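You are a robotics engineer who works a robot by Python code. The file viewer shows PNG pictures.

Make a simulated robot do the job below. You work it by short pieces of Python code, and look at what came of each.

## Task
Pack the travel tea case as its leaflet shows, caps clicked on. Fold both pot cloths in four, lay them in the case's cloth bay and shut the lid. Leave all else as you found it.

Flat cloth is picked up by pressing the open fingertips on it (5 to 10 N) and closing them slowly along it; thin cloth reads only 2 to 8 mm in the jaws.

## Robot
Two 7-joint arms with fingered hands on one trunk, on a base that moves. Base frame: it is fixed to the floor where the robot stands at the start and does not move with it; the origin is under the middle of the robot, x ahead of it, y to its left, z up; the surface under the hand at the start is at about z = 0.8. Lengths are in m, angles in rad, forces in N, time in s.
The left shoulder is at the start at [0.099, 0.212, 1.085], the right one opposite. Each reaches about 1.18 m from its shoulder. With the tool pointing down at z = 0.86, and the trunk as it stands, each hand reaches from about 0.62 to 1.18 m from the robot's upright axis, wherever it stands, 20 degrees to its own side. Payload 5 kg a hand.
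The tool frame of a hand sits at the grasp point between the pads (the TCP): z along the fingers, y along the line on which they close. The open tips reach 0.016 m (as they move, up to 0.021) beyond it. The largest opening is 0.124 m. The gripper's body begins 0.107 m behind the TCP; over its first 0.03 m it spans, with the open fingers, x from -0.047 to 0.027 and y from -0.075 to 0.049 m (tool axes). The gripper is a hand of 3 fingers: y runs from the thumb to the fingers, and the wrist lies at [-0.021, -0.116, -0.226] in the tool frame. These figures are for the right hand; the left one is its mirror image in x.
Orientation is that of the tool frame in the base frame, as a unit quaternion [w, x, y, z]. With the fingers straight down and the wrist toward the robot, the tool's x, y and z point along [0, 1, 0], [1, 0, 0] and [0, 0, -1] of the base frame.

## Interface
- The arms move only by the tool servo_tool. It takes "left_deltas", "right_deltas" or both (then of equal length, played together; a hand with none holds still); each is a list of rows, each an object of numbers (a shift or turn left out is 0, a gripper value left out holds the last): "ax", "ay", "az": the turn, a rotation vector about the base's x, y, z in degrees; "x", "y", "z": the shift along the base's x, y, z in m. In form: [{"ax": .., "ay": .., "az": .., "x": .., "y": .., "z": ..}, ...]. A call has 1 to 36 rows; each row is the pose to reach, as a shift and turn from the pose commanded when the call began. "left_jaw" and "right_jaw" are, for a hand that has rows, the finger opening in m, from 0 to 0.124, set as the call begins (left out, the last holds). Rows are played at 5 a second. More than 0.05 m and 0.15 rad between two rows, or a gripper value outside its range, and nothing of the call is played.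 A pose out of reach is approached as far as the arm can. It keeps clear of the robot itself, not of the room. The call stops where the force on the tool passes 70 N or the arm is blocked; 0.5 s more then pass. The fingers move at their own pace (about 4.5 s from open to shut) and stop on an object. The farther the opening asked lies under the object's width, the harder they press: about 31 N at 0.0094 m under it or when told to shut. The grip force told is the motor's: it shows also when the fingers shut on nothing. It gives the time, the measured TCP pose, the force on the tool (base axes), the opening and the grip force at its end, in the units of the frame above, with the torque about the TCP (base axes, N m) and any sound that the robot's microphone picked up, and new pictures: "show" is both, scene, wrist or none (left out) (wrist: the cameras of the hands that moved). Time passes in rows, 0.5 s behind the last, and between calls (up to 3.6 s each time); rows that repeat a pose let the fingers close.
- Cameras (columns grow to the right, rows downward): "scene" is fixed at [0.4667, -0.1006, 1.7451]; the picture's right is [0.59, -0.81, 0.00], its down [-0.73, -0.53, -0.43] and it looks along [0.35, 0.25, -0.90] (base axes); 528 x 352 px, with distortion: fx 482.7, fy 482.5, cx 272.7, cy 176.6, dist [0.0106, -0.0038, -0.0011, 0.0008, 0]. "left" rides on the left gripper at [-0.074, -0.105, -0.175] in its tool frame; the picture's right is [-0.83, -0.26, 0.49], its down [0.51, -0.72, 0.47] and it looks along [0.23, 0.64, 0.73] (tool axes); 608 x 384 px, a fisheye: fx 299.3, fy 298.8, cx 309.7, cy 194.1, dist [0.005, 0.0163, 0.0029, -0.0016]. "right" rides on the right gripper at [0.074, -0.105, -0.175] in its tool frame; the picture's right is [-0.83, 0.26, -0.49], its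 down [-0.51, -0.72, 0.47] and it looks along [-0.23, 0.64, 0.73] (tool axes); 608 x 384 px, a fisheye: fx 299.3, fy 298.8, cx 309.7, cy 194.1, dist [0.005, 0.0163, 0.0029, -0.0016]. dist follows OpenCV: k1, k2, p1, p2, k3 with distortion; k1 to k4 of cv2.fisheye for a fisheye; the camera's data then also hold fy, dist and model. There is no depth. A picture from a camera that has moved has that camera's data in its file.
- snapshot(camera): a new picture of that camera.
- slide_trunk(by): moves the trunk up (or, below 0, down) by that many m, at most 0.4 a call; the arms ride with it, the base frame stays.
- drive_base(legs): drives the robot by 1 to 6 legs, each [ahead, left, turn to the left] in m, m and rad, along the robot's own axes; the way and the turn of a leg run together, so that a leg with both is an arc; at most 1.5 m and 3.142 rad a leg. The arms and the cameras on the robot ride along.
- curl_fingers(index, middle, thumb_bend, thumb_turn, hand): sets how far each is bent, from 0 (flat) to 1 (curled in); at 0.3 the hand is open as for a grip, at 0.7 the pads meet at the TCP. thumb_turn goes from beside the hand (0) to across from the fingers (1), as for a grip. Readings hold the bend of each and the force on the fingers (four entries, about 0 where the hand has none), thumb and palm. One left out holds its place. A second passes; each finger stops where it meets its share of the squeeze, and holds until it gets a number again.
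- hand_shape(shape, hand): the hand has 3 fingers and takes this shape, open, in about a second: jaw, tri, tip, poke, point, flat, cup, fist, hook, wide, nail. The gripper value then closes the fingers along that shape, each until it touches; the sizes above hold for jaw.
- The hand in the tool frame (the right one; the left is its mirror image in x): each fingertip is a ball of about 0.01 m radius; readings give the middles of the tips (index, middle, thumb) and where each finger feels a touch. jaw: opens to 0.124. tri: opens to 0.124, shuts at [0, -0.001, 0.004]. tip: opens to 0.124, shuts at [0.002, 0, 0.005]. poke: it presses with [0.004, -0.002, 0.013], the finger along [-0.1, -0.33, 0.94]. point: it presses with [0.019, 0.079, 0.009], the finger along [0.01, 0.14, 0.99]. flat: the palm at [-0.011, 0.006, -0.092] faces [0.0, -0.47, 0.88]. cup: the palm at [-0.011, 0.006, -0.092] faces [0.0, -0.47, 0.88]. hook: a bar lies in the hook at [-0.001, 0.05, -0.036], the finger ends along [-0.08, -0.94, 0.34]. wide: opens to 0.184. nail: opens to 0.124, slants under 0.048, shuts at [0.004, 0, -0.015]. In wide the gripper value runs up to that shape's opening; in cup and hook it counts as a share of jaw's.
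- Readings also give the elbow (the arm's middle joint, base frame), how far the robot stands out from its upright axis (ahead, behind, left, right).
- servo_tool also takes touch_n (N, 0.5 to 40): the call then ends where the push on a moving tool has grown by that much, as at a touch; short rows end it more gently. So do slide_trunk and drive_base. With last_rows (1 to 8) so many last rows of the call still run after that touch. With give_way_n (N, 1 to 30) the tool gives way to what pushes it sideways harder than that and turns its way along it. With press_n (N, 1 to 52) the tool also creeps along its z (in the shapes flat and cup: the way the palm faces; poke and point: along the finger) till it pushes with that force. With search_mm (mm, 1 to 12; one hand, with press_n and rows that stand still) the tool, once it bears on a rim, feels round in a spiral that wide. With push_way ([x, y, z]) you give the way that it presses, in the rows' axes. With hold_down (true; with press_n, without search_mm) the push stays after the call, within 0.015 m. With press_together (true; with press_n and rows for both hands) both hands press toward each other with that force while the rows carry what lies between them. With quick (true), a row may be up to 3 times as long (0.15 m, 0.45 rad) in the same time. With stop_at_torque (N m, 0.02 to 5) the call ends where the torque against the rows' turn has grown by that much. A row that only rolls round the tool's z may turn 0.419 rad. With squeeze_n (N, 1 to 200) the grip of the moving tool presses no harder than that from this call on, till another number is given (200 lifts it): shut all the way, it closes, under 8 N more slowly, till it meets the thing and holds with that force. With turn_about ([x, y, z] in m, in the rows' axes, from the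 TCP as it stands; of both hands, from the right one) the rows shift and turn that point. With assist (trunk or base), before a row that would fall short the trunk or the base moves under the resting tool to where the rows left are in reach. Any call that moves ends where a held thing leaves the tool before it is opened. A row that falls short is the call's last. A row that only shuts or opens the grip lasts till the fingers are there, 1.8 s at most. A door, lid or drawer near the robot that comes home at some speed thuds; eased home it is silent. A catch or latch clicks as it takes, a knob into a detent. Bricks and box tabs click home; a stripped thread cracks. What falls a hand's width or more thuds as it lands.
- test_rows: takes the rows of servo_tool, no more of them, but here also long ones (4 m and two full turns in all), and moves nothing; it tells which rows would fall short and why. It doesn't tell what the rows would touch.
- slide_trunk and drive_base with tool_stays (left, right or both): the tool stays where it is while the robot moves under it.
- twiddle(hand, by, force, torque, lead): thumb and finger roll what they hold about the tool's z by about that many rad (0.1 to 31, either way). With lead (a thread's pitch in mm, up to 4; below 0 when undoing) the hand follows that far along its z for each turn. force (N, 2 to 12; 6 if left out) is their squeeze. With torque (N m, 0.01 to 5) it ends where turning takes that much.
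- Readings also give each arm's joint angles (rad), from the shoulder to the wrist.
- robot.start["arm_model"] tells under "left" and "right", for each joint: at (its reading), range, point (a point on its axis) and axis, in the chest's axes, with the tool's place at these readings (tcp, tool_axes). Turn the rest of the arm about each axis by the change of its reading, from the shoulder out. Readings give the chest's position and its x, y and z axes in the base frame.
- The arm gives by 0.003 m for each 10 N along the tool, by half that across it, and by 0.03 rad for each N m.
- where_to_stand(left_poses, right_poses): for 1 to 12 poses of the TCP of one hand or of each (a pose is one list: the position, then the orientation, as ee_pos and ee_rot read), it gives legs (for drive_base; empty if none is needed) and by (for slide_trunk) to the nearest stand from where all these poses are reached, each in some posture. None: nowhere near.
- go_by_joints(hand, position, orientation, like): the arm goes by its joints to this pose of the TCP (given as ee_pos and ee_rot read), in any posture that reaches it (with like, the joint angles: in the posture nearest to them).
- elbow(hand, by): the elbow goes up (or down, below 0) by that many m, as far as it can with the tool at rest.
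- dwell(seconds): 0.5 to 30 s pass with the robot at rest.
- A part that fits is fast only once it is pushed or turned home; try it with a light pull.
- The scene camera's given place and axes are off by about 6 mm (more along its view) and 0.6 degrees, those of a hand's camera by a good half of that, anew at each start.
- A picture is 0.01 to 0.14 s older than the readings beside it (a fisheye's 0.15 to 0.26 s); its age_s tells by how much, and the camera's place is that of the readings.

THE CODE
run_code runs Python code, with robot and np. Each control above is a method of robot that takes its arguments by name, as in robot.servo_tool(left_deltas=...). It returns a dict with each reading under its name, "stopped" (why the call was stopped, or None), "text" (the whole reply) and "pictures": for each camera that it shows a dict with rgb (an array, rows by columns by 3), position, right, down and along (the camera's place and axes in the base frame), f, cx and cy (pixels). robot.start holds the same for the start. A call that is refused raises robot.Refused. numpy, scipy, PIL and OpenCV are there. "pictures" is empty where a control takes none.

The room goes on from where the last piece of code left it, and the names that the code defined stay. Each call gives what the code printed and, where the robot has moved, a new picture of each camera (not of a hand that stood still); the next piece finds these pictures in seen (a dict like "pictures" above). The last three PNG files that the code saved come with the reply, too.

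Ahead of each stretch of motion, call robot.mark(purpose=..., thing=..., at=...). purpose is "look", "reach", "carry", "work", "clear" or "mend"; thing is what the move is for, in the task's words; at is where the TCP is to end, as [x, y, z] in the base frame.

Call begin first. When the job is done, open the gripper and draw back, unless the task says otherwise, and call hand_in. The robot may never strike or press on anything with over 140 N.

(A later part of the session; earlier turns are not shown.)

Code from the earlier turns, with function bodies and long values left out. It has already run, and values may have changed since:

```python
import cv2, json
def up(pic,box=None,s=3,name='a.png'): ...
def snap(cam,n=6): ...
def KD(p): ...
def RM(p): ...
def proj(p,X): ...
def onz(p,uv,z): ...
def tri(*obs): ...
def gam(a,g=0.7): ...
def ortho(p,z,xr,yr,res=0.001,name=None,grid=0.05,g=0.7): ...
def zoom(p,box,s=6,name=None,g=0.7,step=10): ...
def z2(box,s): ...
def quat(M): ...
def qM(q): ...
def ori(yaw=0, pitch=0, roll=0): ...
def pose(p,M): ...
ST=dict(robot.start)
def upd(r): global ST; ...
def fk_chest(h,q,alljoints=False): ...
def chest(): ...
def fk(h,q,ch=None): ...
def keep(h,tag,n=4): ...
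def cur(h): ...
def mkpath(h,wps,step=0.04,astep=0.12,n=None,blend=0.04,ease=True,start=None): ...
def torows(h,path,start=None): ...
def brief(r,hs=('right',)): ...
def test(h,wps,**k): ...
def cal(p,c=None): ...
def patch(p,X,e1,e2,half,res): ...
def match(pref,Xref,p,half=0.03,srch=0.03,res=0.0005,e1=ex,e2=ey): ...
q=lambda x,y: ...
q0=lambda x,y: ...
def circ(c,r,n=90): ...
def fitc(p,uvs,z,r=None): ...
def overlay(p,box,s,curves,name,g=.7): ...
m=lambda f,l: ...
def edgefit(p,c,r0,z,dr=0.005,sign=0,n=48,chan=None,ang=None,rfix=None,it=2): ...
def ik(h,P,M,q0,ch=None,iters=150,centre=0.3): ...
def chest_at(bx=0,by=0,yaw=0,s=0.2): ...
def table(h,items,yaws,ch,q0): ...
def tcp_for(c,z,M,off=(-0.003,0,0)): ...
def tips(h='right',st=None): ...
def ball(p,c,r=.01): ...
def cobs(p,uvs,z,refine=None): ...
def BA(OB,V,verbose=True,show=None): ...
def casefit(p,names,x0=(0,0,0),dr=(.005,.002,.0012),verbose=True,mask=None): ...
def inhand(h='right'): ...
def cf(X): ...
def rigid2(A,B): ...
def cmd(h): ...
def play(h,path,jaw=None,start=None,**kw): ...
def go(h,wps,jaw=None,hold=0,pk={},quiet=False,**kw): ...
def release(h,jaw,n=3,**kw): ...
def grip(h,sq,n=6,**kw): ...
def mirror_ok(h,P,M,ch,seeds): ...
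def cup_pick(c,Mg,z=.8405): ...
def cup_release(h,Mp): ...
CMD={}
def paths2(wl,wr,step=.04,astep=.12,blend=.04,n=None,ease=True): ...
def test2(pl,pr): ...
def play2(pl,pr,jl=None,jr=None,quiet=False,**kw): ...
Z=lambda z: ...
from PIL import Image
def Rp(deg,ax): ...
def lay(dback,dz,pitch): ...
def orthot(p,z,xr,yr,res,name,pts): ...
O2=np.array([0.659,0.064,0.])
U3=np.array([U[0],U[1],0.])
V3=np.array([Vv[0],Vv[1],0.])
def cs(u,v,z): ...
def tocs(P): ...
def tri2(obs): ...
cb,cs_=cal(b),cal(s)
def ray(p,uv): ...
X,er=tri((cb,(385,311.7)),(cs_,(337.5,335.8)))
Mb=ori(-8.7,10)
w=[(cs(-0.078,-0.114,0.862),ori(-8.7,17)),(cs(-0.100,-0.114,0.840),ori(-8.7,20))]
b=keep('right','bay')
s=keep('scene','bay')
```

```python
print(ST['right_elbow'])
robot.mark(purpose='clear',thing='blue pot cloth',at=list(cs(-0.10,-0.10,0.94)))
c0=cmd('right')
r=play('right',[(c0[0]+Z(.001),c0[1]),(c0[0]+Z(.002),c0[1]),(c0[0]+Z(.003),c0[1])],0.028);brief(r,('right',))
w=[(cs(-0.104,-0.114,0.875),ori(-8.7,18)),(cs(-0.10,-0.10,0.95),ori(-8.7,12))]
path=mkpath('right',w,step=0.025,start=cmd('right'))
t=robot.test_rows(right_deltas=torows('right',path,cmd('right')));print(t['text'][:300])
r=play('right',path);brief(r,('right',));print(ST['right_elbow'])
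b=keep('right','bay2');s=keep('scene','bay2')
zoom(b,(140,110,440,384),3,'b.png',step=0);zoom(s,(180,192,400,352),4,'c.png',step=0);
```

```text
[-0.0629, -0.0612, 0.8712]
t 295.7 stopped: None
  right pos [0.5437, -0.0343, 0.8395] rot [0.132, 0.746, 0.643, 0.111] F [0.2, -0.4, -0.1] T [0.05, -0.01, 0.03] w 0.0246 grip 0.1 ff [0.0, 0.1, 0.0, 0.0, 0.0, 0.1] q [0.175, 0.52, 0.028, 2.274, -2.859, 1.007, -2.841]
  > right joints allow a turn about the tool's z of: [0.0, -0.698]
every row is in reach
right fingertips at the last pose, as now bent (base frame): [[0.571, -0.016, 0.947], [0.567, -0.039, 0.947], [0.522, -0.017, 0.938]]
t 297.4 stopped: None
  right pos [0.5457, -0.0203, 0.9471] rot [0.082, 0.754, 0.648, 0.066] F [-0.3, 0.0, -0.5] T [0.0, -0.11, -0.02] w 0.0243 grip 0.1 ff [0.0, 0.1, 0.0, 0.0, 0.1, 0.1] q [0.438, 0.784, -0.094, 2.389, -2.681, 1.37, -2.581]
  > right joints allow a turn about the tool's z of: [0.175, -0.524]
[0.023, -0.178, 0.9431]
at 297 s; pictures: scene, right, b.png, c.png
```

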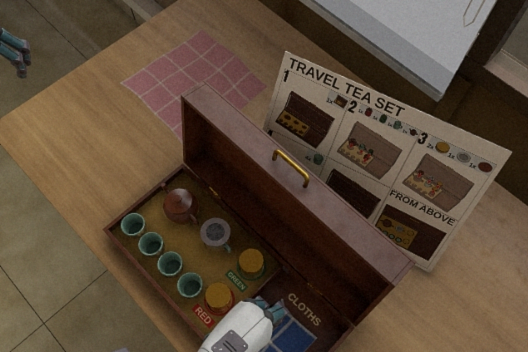

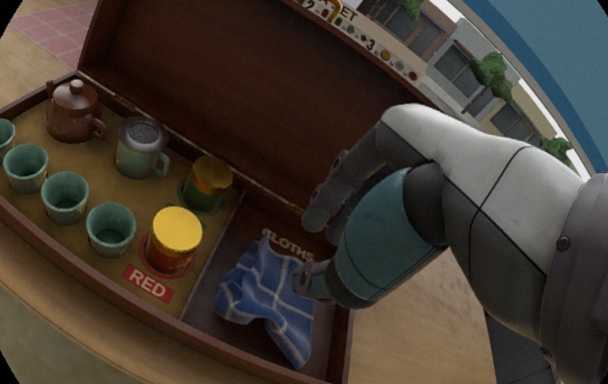

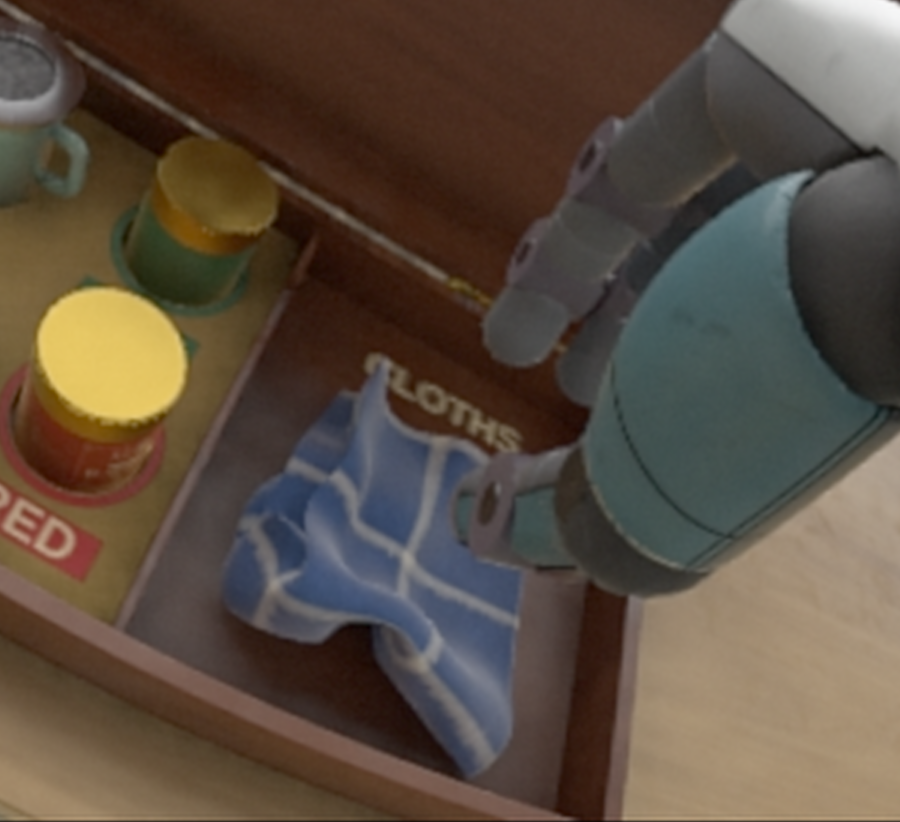

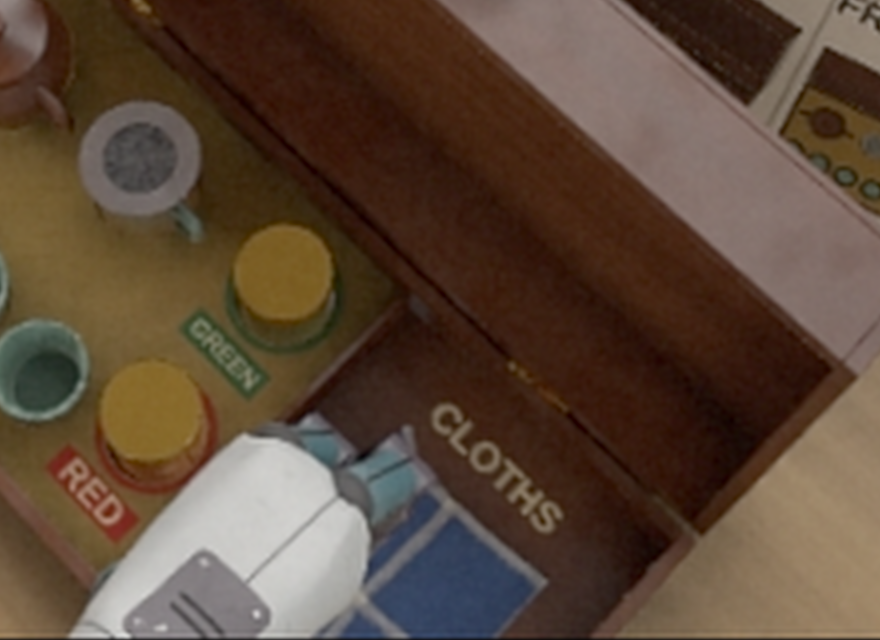

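```python
def orthoc(p,z,ur,vr,res,name,g=0.6,pts=()):
    us=np.arange(ur[1],ur[0],-res);vs=np.arange(vr[1],vr[0],-res)
    UU,VV=np.meshgrid(us,vs,indexing='ij')
    P=O2+UU.reshape(-1,1)*U3+VV.reshape(-1,1)*V3+Z(z)
    uv=proj(cal(p),P).reshape(*UU.shape,2).astype(np.float32)
    im=gam(cv2.remap(p.get('rgbf',p['rgb']).astype(np.float32),uv[...,0],uv[...,1],cv2.INTER_CUBIC),g).copy()
    for x in np.arange(np.ceil(ur[0]/.05)*.05,ur[1],.05):
        r_=int((ur[1]-x)/res);cv2.line(im,(0,r_),(im.shape[1],r_),(0,160,160),1);cv2.putText(im,'%.2f'%x,(2,r_-2),0,.4,(255,255,0),1)
    for y in np.arange(np.ceil(vr[0]/.05)*.05,vr[1],.05):
        c_=int((vr[1]-y)/res);cv2.line(im,(c_,0),(c_,im.shape[0]),(0,160,160),1);cv2.putText(im,'%.2f'%y,(c_+2,12),0,.4,(255,255,0),1)
    for q in pts:
        t_=tocs(q);cv2.circle(im,(int((vr[1]-t_[1])/res),int((ur[1]-t_[0])/res)),int(0.005/res),(255,0,0),1)
    Image.fromarray(im).save(name)
orthoc(b,0.815,(-0.18,0.07),(-0.25,0.0),0.0003,'a.png');orthoc(s,0.815,(-0.18,0.07),(-0.25,0.0),0.0003,'c.png')
cb,cs_=cal(b),cal(s)
for uv1,uv2 in [((140+383/3,110+358/3),(180+410/4,192+427/4)),((140+440/3,110+440/3),(180+450/4,192+500/4)),((140+408/3,110+560/3),(180+362/4,192+592/4))]:
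    X,er=tri((cb,uv1),(cs_,uv2));print(tocs(X),er)
```

```text
[-0.0069 -0.0877  0.8375] [[0.5, 0.7], [-0.2, -0.5]]
[-0.0165 -0.1241  0.8232] [[-0.2, -0.4], [0.1, 0.3]]
[-0.0752 -0.1239  0.8247] [[-0.4, -0.8], [0.0, 0.6]]
at 297 s; pictures: a.png, c.png
```

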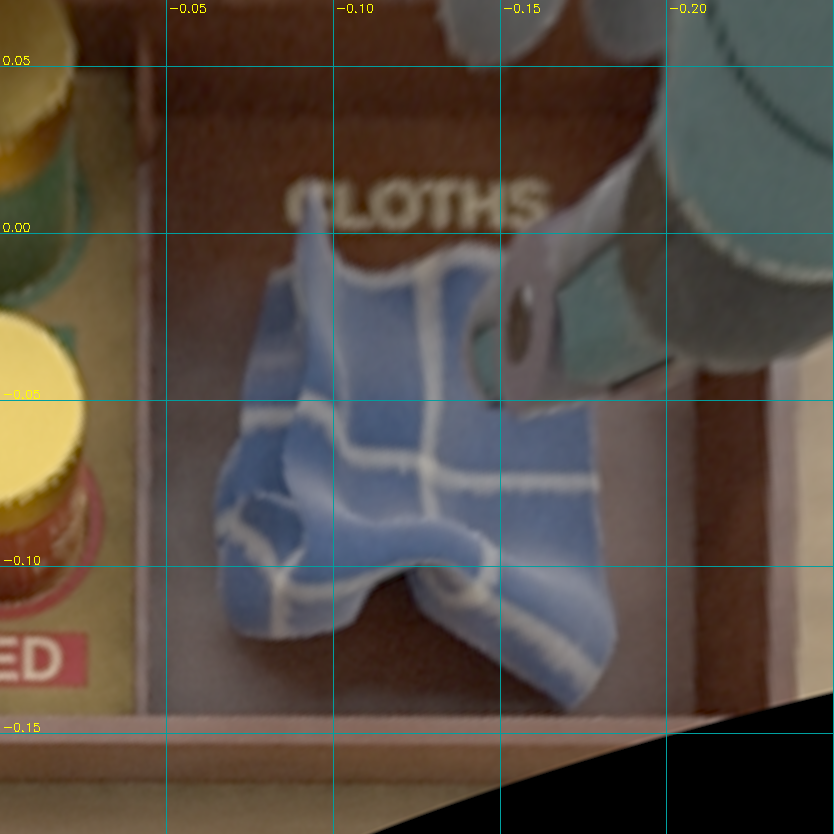

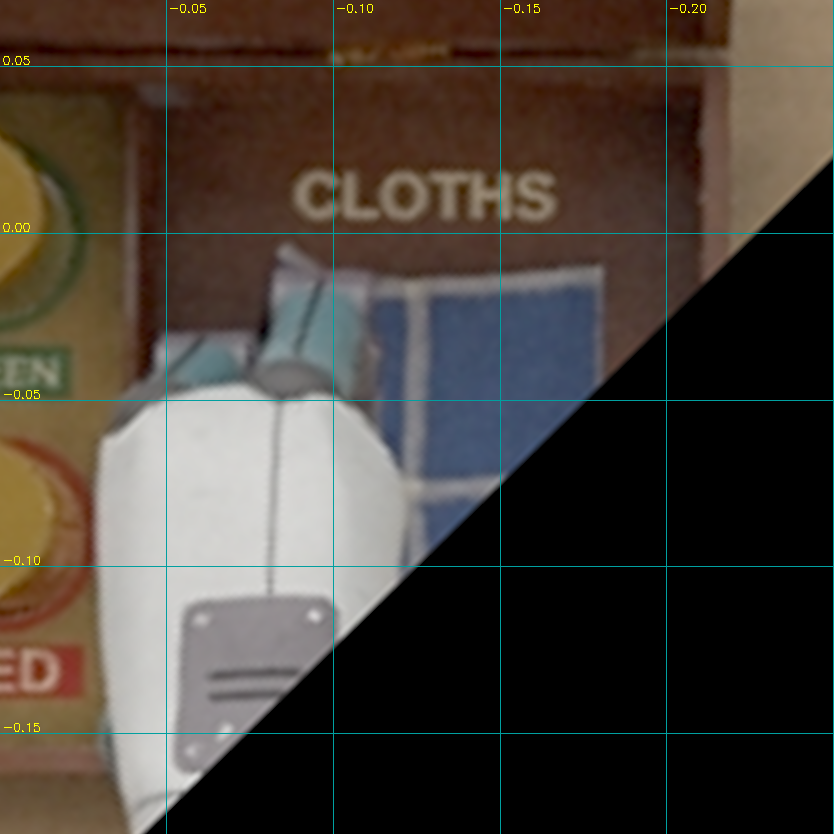

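```python
robot.mark(purpose='work',thing='blue pot cloth',at=list(cs(-0.107,-0.116,0.832)))
Mp=ori(-8.7,15)
w=[(cs(-0.092,-0.114,0.885),Mp),(cs(-0.092,-0.116,0.862),Mp)]
path=mkpath('right',w,step=0.02,start=cmd('right'))
path2=mkpath('right',[(cs(-0.107,-0.116,0.830),Mp)],step=0.007,start=path[-1])
t=robot.test_rows(right_deltas=torows('right',path+path2,cmd('right')));print(t['text'][:300])
r=play('right',path,0.0,squeeze_n=8)
r=play('right',path2,touch_n=2.5);brief(r,('right',))
b=keep('right','pat');zoom(b,(140,110,440,384),3,'b.png',step=0);
```

```text
every row is in reach
right fingertips at the last pose, as now bent (base frame): [[0.56, -0.031, 0.828], [0.558, -0.054, 0.829], [0.513, -0.032, 0.817]]
t 301.7 stopped: stopped in row 8 (right hand): the force on the tool changed by as much as was asked; the commanded pose now lies on the row's line, as far along as the tool got
  right pos [0.5372, -0.0355, 0.8293] rot [0.099, 0.75, 0.648, 0.085] F [0.3, -0.2, 1.3] T [0.08, 0.02, 0.05] w 0.0 grip 8.0 ff [0.0, 0.1, 0.0, 0.0, 0.0, 0.1] q [0.208, 0.719, -0.087, 2.262, -2.843, 1.037, -2.63]
  > right joints allow a turn about the tool's z of: [0.0, -0.524]
  > stopped in row 8 (right hand): the force on the tool changed by as much as was asked; the commanded pose now lies on the row's line, as far along as the tool got
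at 302 s; pictures: scene, right, b.png
```

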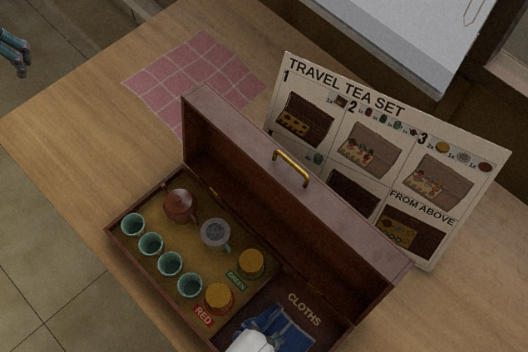

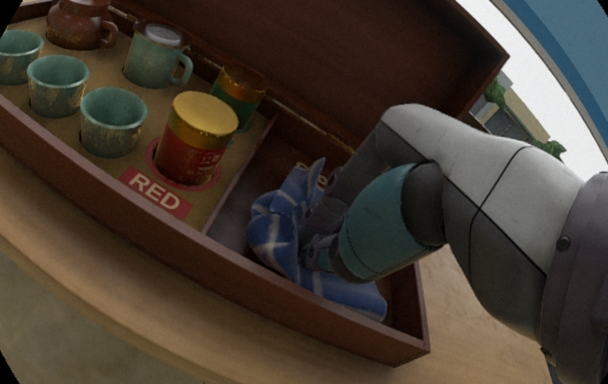

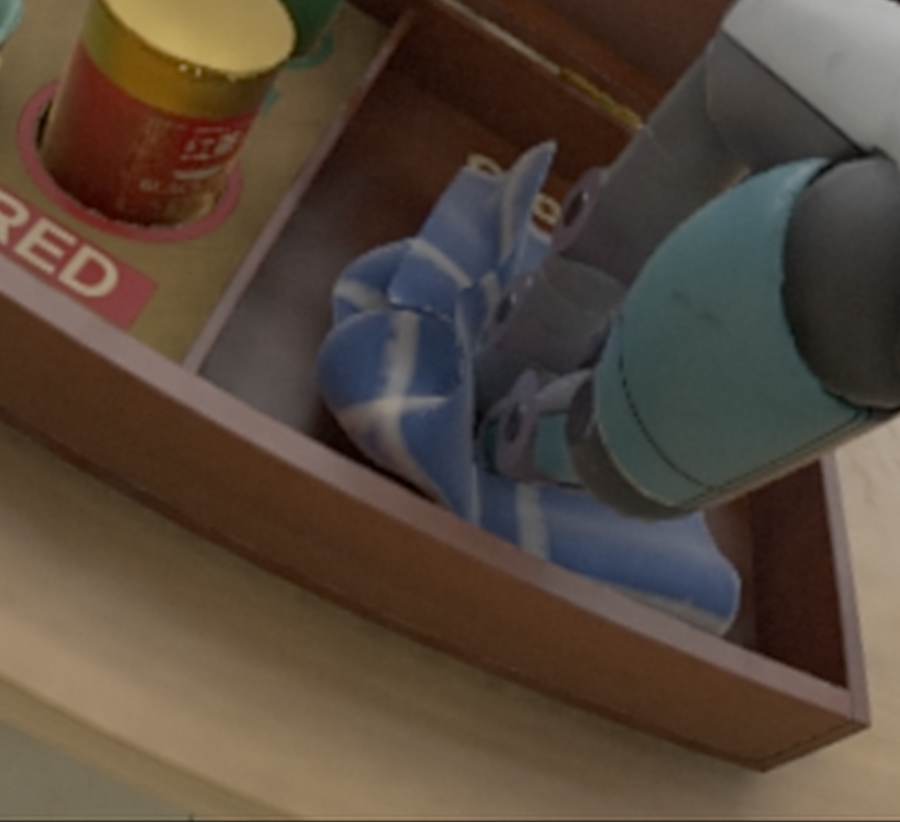

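```python
robot.mark(purpose='clear',thing='blue pot cloth',at=list(cs(-0.095,-0.105,0.91)))
r=go('right',[(cs(-0.103,-0.116,0.86),Mp),(cs(-0.095,-0.105,0.915),ori(-8.7,13))],pk=dict(step=0.025))
b=keep('right','pat');s=keep('scene','pat');zoom(b,(140,110,440,384),3,'b.png',step=0);
orthoc(b,0.815,(-0.18,0.07),(-0.25,0.0),0.0003,'a.png');zoom(s,(180,192,400,352),4,'c.png',step=0);
```

```text
t 303.4 stopped: None
  right pos [0.5495, -0.0255, 0.9142] rot [0.086, 0.756, 0.645, 0.073] F [0.1, -0.5, 0.0] T [0.07, 0.01, 0.03] w 0.0 grip 3.3 ff [0.0, 0.0, 0.0, 0.0, 0.0, 0.0] q [0.374, 0.761, -0.096, 2.349, -2.735, 1.278, -2.595]
  > right joints allow a turn about the tool's z of: [0.175, -0.524]
at 303 s; pictures: scene, right, b.png, a.png, c.png
```

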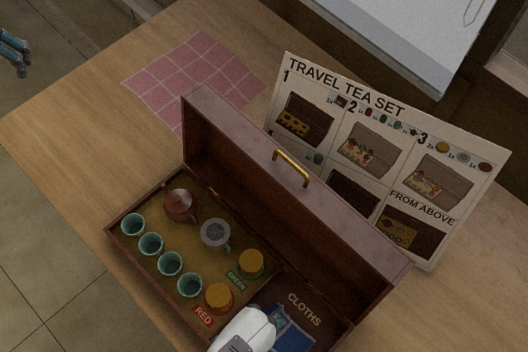

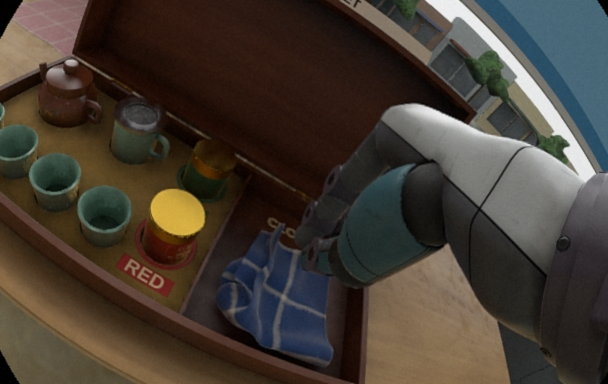

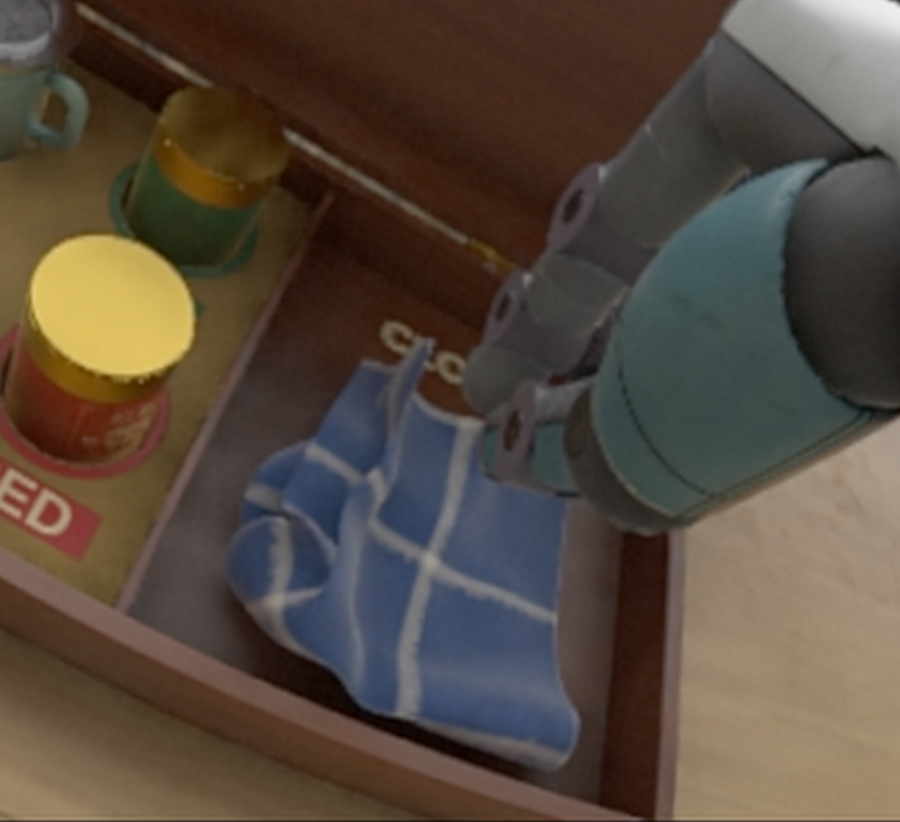

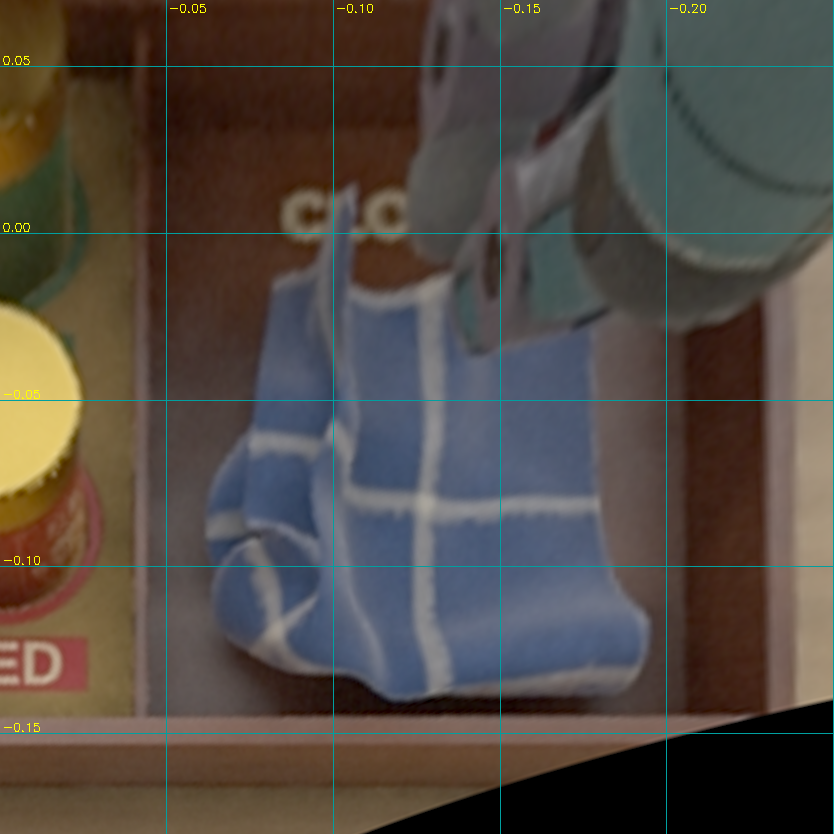

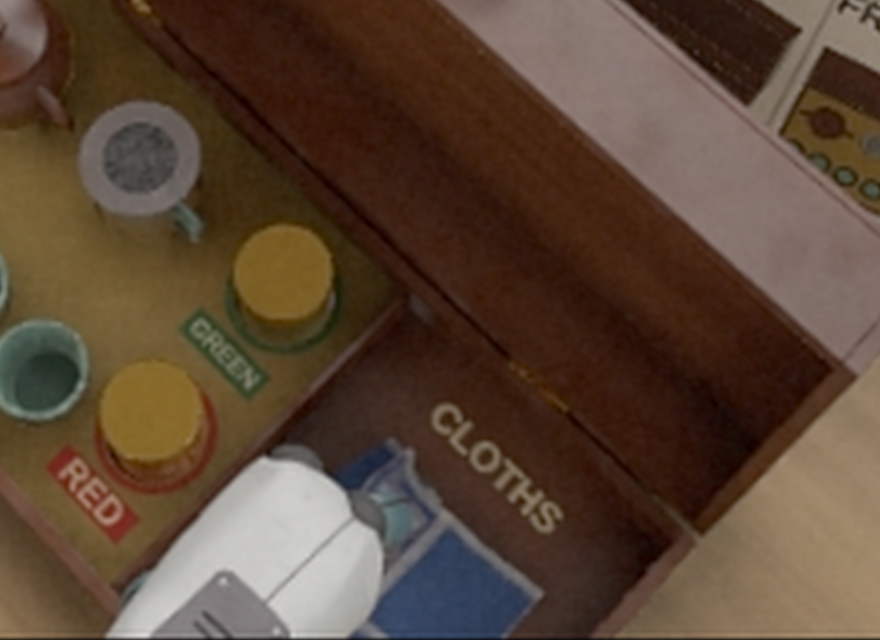

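```python
robot.mark(purpose='work',thing='blue pot cloth',at=list(cs(-0.05,-0.09,0.832)))
Mq=ori(-14,8)
w=[(cs(-0.052,-0.118,0.875),Mq),(cs(-0.05,-0.118,0.850),Mq)]
path=mkpath('right',w,step=0.02,start=cmd('right'),blend=0.015)
path2=mkpath('right',[(cs(-0.05,-0.102,0.843),Mq),(cs(-0.05,-0.088,0.832),Mq)],step=0.007,start=path[-1])
t=robot.test_rows(right_deltas=torows('right',path+path2,cmd('right')));print(t['text'][:300])
r=play('right',path,0.026);brief(r,('right',))
r=play('right',path2,touch_n=2.5);brief(r,('right',))
b=keep('right','pat');zoom(b,(140,110,440,384),3,'b.png',step=0);
```

```text
every row is in reach
right fingertips at the last pose, as now bent (base frame): [[0.605, -0.009, 0.828], [0.599, -0.033, 0.829], [0.589, -0.015, 0.828]]
t 305.1 stopped: None
  right pos [0.5918, -0.0457, 0.8501] rot [0.055, 0.787, 0.613, 0.042] F [-0.2, -0.3, -0.1] T [0.05, -0.04, 0.02] w 0.0234 grip 0.1 ff [0.0, 0.1, 0.1, 0.1, 0.0, 0.0] q [0.483, 0.744, -0.237, 2.162, -2.793, 1.274, -2.525]
  > right joints allow a turn about the tool's z of: [0.0, -0.524]
t 307.2 stopped: None
  right pos [0.596, -0.0158, 0.8323] rot [0.056, 0.787, 0.613, 0.041] F [-0.3, -0.4, 0.8] T [0.03, -0.04, 0.01] w 0.0237 grip 0.1 ff [0.1, 0.0, 0.0, 0.0, 0.0, 0.1] q [0.508, 0.733, -0.332, 2.159, -2.861, 1.271, -2.457]
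  > right joints allow a turn about the tool's z of: [0.0, -0.698]
at 307 s; pictures: scene, right, b.png
```

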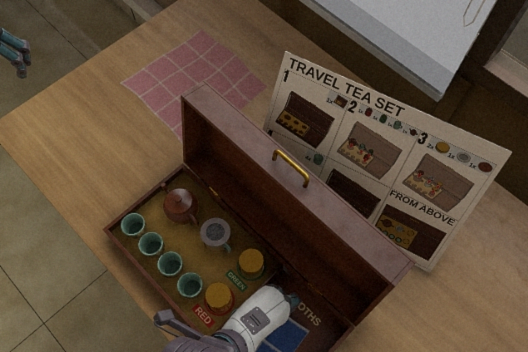

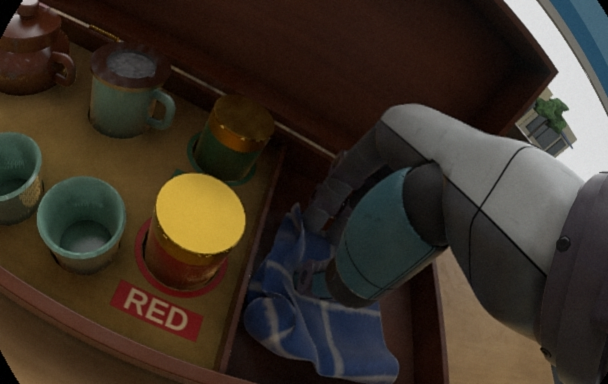

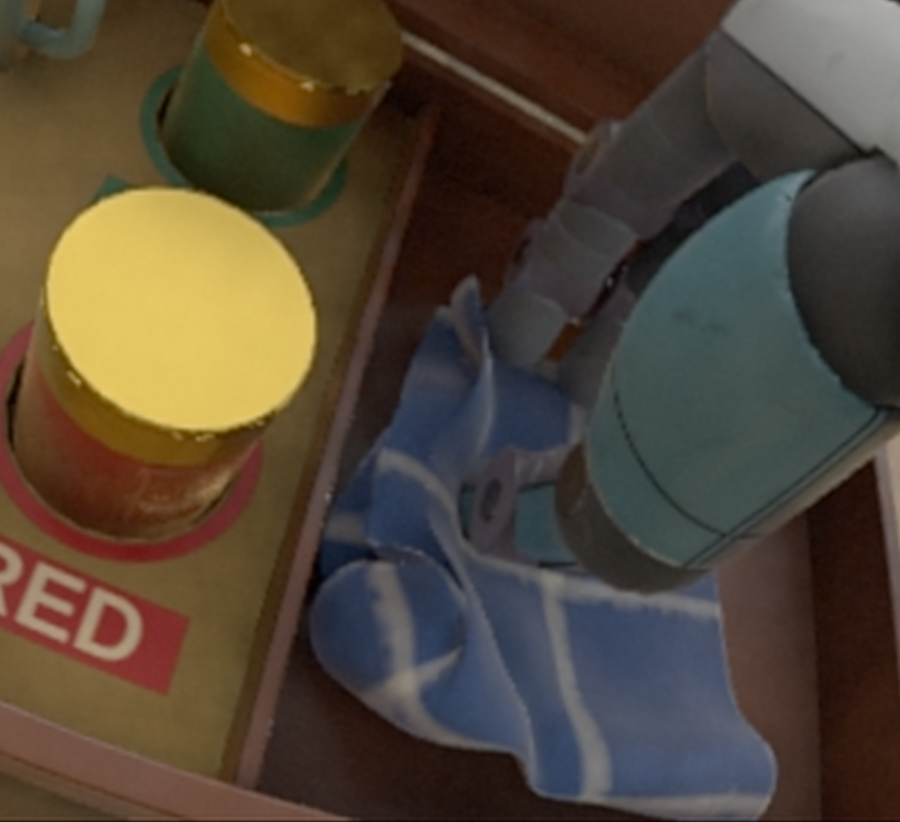

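```python
robot.mark(purpose='clear',thing='blue pot cloth',at=list(cs(-0.07,-0.07,0.95)))
r=go('right',[(cs(-0.052,-0.088,0.875),Mq),(cs(-0.07,-0.07,0.95),ori(-12,8))],pk=dict(step=0.028))
b=keep('right','pat');s=keep('scene','pat');zoom(b,(140,110,440,384),3,'b.png',step=0);
orthoc(b,0.815,(-0.18,0.07),(-0.25,0.0),0.0003,'a.png');ortho(cal(s),0.80,(0.72,1.14),(0.26,0.68),0.0005,'c.png');
```

```text
t 309.1 stopped: None
  right pos [0.5795, 0.0055, 0.9496] rot [0.054, 0.777, 0.625, 0.046] F [0.1, -0.3, -0.3] T [0.05, -0.04, 0.02] w 0.0278 grip 0.1 ff [0.0, 0.0, 0.0, 0.1, 0.1, 0.0] q [0.642, 0.771, -0.288, 2.327, -2.707, 1.508, -2.454]
  > right joints allow a turn about the tool's z of: [0.873, -0.698]
at 309 s; pictures: scene, right, b.png, a.png, c.png
```

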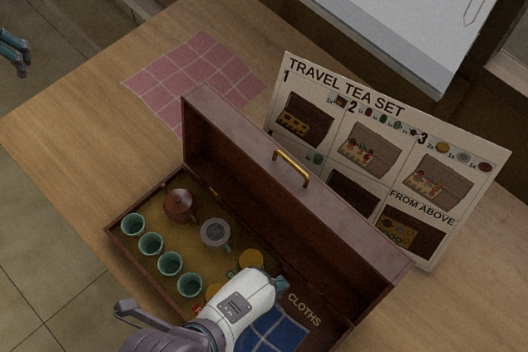

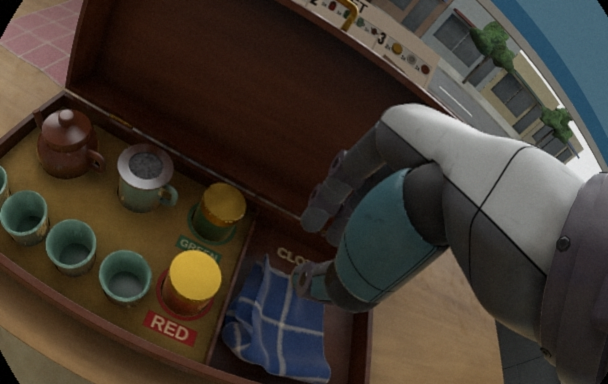

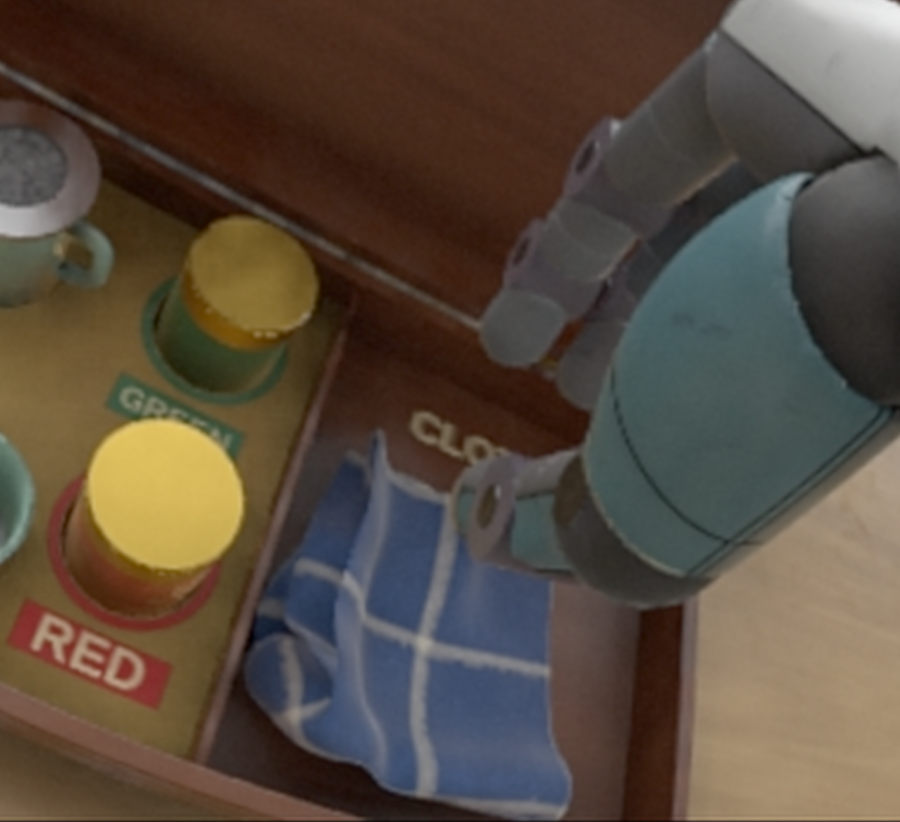

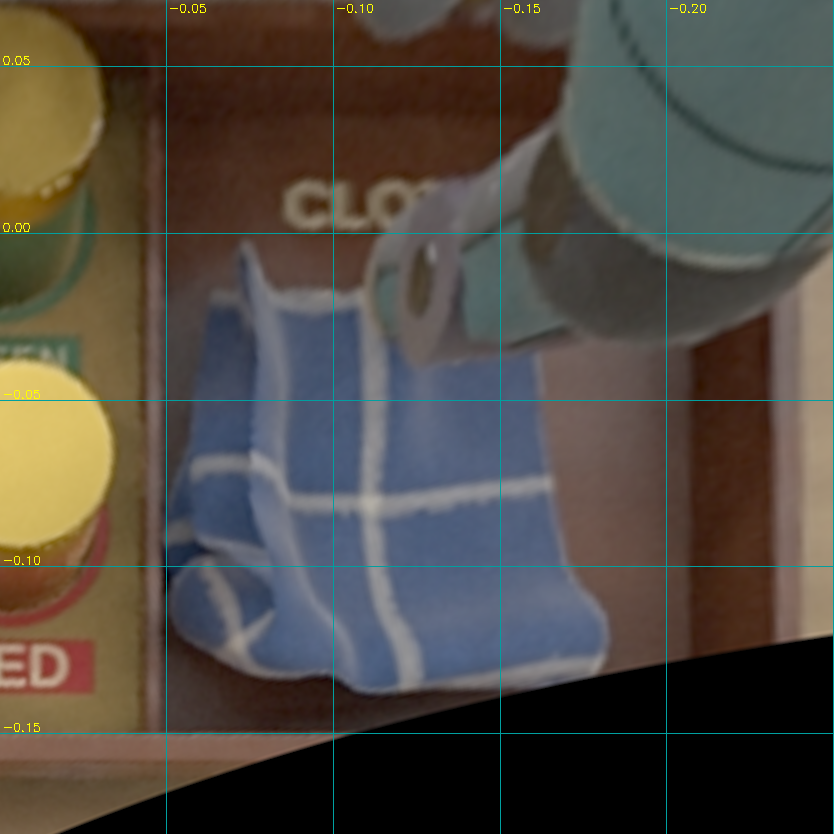

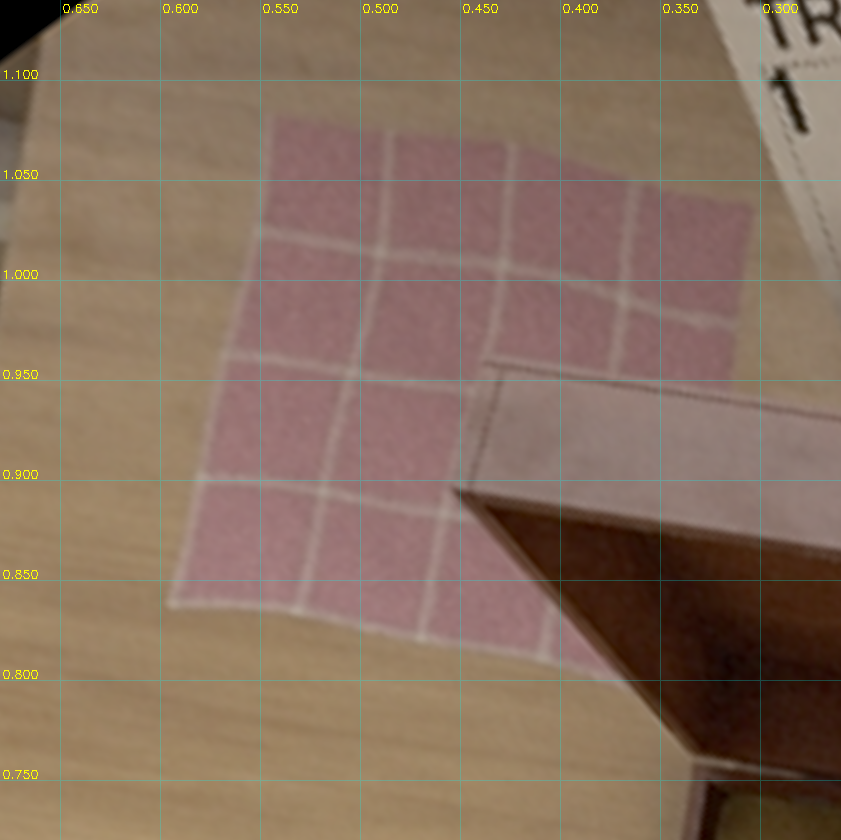

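```python
NR=np.array([0.795,0.357,0]);NL=np.array([0.838,0.598,0])
e3=(NL-NR)/np.linalg.norm(NL-NR);n3=np.array([e3[1],-e3[0],0])
dR=NR+0.036*n3+0.031*e3;dL=NL+0.036*n3-0.031*e3;print(dR,dL,tocs(dR))
Mdr,Mdl=ori(-10),ori(-33)
wr=[(cs(-0.06,0.15,0.975),ori(-12,5)),(cs(-0.035,0.345,0.955),ori(-12,2)),(dR+np.array([-0.01,0.006,0.875]),Mdr),(dR+Z(0.829),Mdr)]
wl=[(np.array([0.75,0.69,0.935]),ori(-40,2)),(dL+np.array([-0.015,0.02,0.875]),Mdl),(dL+Z(0.823),Mdl)]
pl,pr=paths2(wl,wr,step=0.036,blend=0.05)
test2(pl,pr)
for (a_,ma),(b_,mb) in zip(pl,pr):
    cl=a_+ma@np.array([-0.074,-0.105,-0.175]);cr=b_+mb@np.array([0.074,-0.105,-0.175])
    print(tocs(b_),round(np.linalg.norm(a_-b_),3),round(np.linalg.norm(cl-cr),3))
```

```text
[0.83588543 0.38119466 0.        ] [0.86799517 0.56115859 0.        ] [0.1271 0.3402 0.    ]
20 ['every row is in reach', 'left fingertips at the last pose, as now bent (base frame): [[0.892, 0.536, 0.816], [0.906, 0.555, 0.816], [0.839, 0.58, 0.817]]']
[-0.0693 -0.0546  0.9518] 0.698 0.613
[-0.0677 -0.0202  0.9557] 0.662 0.576
[-0.0662  0.0141  0.9596] 0.625 0.539
[-0.0646  0.0484  0.9635] 0.589 0.503
[-0.0631  0.0827  0.9674] 0.553 0.465
[-0.0614  0.117   0.971 ] 0.515 0.427
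[-0.0589  0.1513  0.9723] 0.477 0.387
[-0.0554  0.1854  0.9712] 0.437 0.345
[-0.0511  0.2196  0.9679] 0.397 0.303
[-0.0467  0.2537  0.9644] 0.357 0.262
[-0.0423  0.2878  0.9609] 0.318 0.223
[-0.0353  0.3184  0.9561] 0.283 0.188
[-0.0194  0.3375  0.947 ] 0.255 0.16
[0.0055 0.3448 0.9336] 0.234 0.138
[0.036  0.3448 0.9175] 0.217 0.119
[0.0666 0.3448 0.9013] 0.203 0.102
[0.1003 0.3444 0.8805] 0.192 0.092
[0.1193 0.343  0.8588] 0.186 0.088
[0.1247 0.3412 0.8391] 0.184 0.085
[0.1271 0.3402 0.829 ] 0.183 0.084
at 309 s; pictures: scene
```

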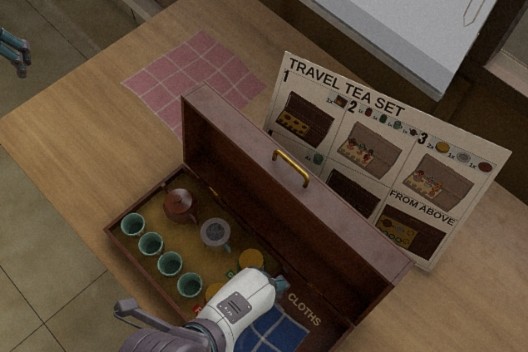

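```python
robot.mark(purpose='reach',thing='pink pot cloth',at=[0.836,0.381,0.829])
r=play2(pl[:15],pr[:15],0.028,None)
print(ST['left_elbow'],ST['right_elbow'])
a=keep('left','pk');b=keep('right','pk')
orthot(a,0.796,(0.74,1.10),(0.28,0.66),0.0005,'a.png',[dL,dR]);orthot(b,0.802,(0.74,1.10),(0.28,0.66),0.0005,'b.png',[dL,dR])
```

```text
t 313.3 stopped: None
  left pos [0.8477, 0.5866, 0.8703] rot [-0.001, 0.879, 0.477, 0.001] F [0.5, -0.2, 0.1] T [0.03, 0.09, -0.01] w 0.0278 grip 0.1 ff [0.0, 0.0, 0.0, 0.1, 0.0, 0.0] q [-0.829, 2.159, 0.667, 1.691, 1.321, -0.332, 0.536]
  right pos [0.7474, 0.399, 0.9168] rot [0.007, 0.774, 0.633, 0.007] F [0.1, -0.4, -0.1] T [0.07, 0.0, 0.02] w 0.0278 grip 0.0 ff [0.0, 0.1, 0.1, 0.0, 0.0, 0.0] q [1.667, 0.25, -1.531, 1.754, -2.534, 1.534, -1.644]
  > left joints allow a turn about the tool's z of: [0.0, 0.0]
  > right joints allow a turn about the tool's z of: [4.887, -1.047]
[0.4811, 0.896, 1.351] [0.47, -0.0128, 1.142]
at 313 s; pictures: scene, right, left, a.png, b.png
```

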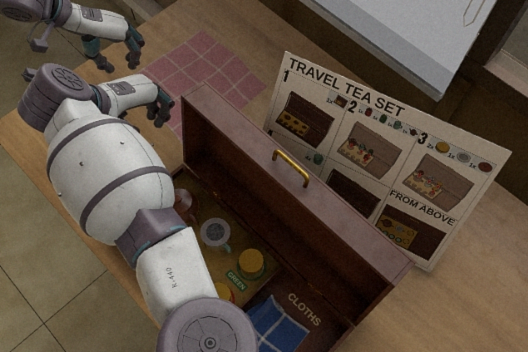

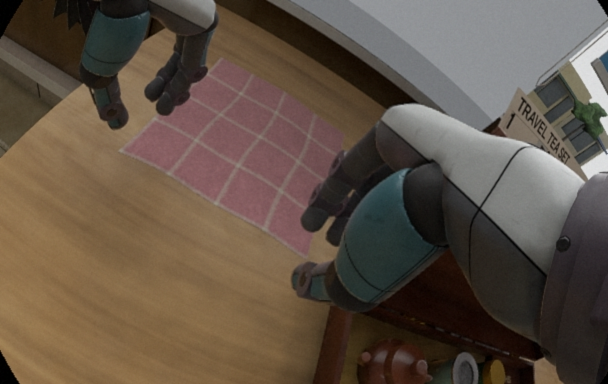

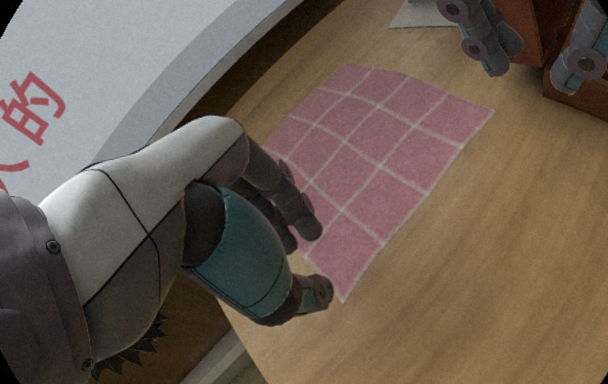

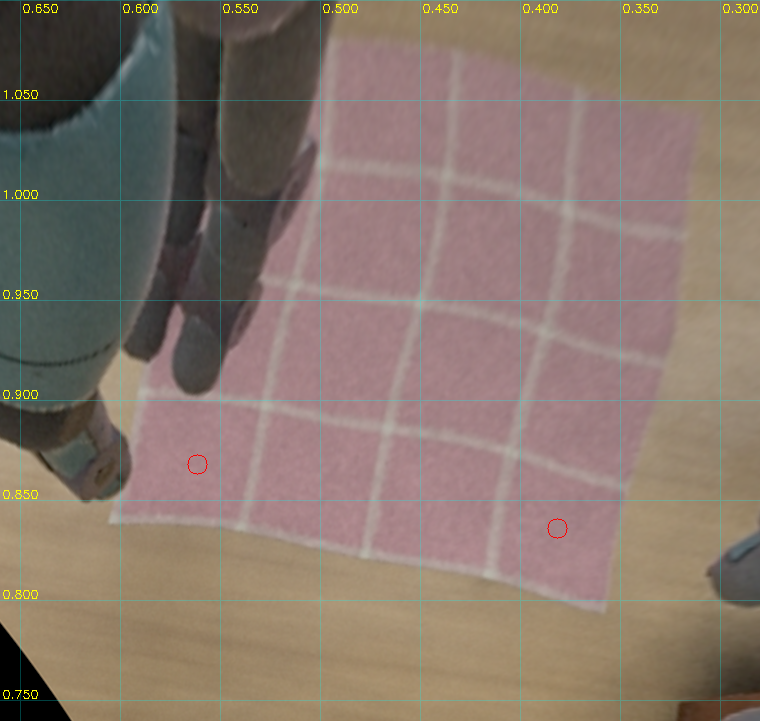

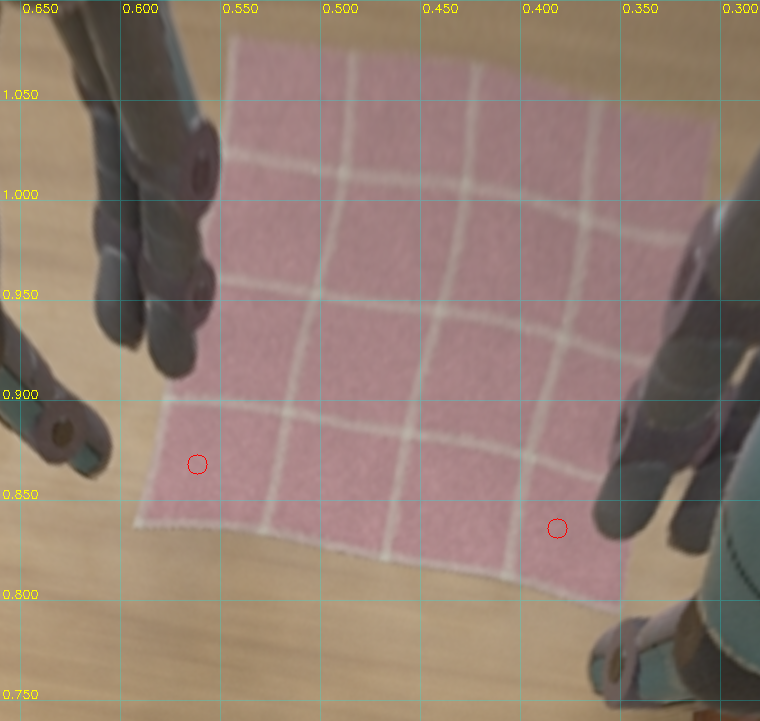

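```python
dL=dL+np.array([0,0.005,0])
wr=[(dR+np.array([-0.012,0.006,0.868]),Mdr),(dR+Z(0.825),Mdr)]
wl=[(dL+np.array([-0.004,0.004,0.845]),Mdl),(dL+Z(0.819),Mdl)]
pl,pr=paths2(wl,wr,step=0.028,blend=0.03)
r=play2(pl,pr,quiet=True);print(r['stopped'])
r=play2([cmd('left')]*5,[cmd('right')]*5,press_n=4)
a=keep('left','pk');b=keep('right','pk')
```

```text
None
t 317.1 stopped: None
  left pos [0.8686, 0.566, 0.8141] rot [-0.001, 0.877, 0.48, 0.0] F [0.8, -0.1, 3.7] T [0.07, 0.13, -0.01] w 0.0278 grip 0.1 ff [0.0, 0.1, 0.1, 0.1, 0.6, 0.0] q [-0.976, 2.243, 0.724, 1.58, 1.236, -0.279, 0.635]
  right pos [0.8354, 0.3812, 0.8172] rot [0.002, 0.768, 0.641, 0.0] F [0.1, 0.9, 2.7] T [0.01, -0.12, -0.01] w 0.0278 grip 0.0 ff [0.1, 0.0, 0.0, 0.1, 0.1, 0.0] q [1.595, 0.18, -1.564, 1.41, -2.569, 1.271, -1.778]
  > left_mean force: [0.41, -0.22, 2.38]
  > left_touch: [-, -, [-0.006, -0.0291, 0.0172]]
  > right_mean force: [0.09, 0.01, 0.07]
  > left joints allow a turn about the tool's z of: [0.0, -1.047]
  > right joints allow a turn about the tool's z of: [1.745, -0.873]
at 317 s; pictures: scene, right, left
```

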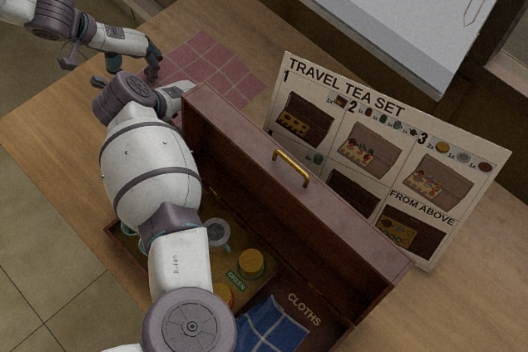

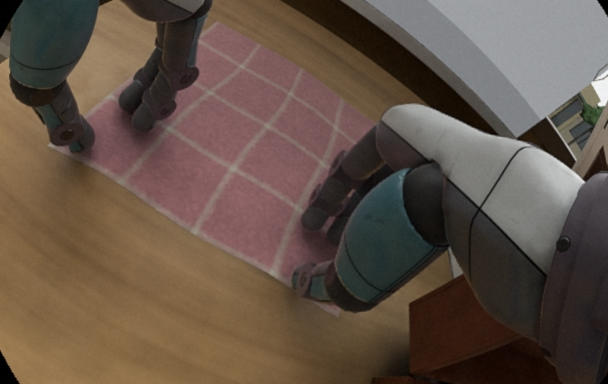

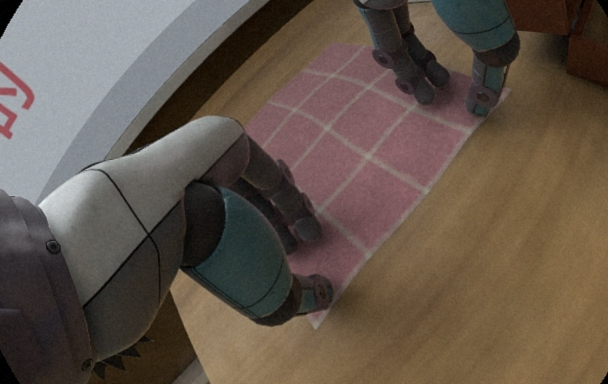

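```python
CMD['left']=CMD['right']=None
l,rr=cur('left'),cur('right')
D=-0.205*n3+0.004*e3
robot.mark(purpose='work',thing='pink pot cloth',at=list(rr[0]+D))
pl,pr=paths2([(l[0]+D,l[1])],[(rr[0]+D,rr[1])],step=0.016)
if test2(pl,pr):
    r=play2(pl,pr,press_n=4)
a=keep('left','pk');b=keep('right','pk')
orthot(a,0.796,(0.54,0.92),(0.32,0.70),0.0005,'a.png',[cur('left')[0],cur('right')[0]]);orthot(b,0.802,(0.54,0.92),(0.32,0.70),0.0005,'b.png',[cur('left')[0],cur('right')[0]])
```

```text
15 ['every row is in reach', 'left fingertips at the last pose, as now bent (base frame): [[0.683, 0.586, 0.807], [0.696, 0.606, 0.807], [0.646, 0.62, 0.808]]']
t 320.5 stopped: None
  left pos [0.6679, 0.6056, 0.8121] rot [0.0, 0.878, 0.479, -0.001] F [1.3, -1.3, 4.1] T [0.07, 0.14, 0.0] w 0.0288 grip 0.1 ff [0.0, 0.1, 0.0, 0.0, 1.4, 0.0] q [-1.016, 1.829, 0.798, 2.087, 0.653, -0.504, 0.948]
  right pos [0.6347, 0.4207, 0.8164] rot [0.002, 0.768, 0.64, 0.003] F [0.9, 0.8, 4.0] T [0.09, -0.15, -0.01] w 0.0214 grip 0.7 ff [0.0, 0.0, 0.1, 0.0, 0.1, 0.1] q [1.527, 0.264, -1.662, 1.913, -2.697, 1.588, -1.477]
  > left_touch: [-, -, [-0.0044, -0.0289, 0.0161]]
  > left joints allow a turn about the tool's z of: [4.712, -2.269]
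  > right joints allow a turn about the tool's z of: [5.411, -1.396]
at 321 s; pictures: scene, right, left, a.png, b.png
```

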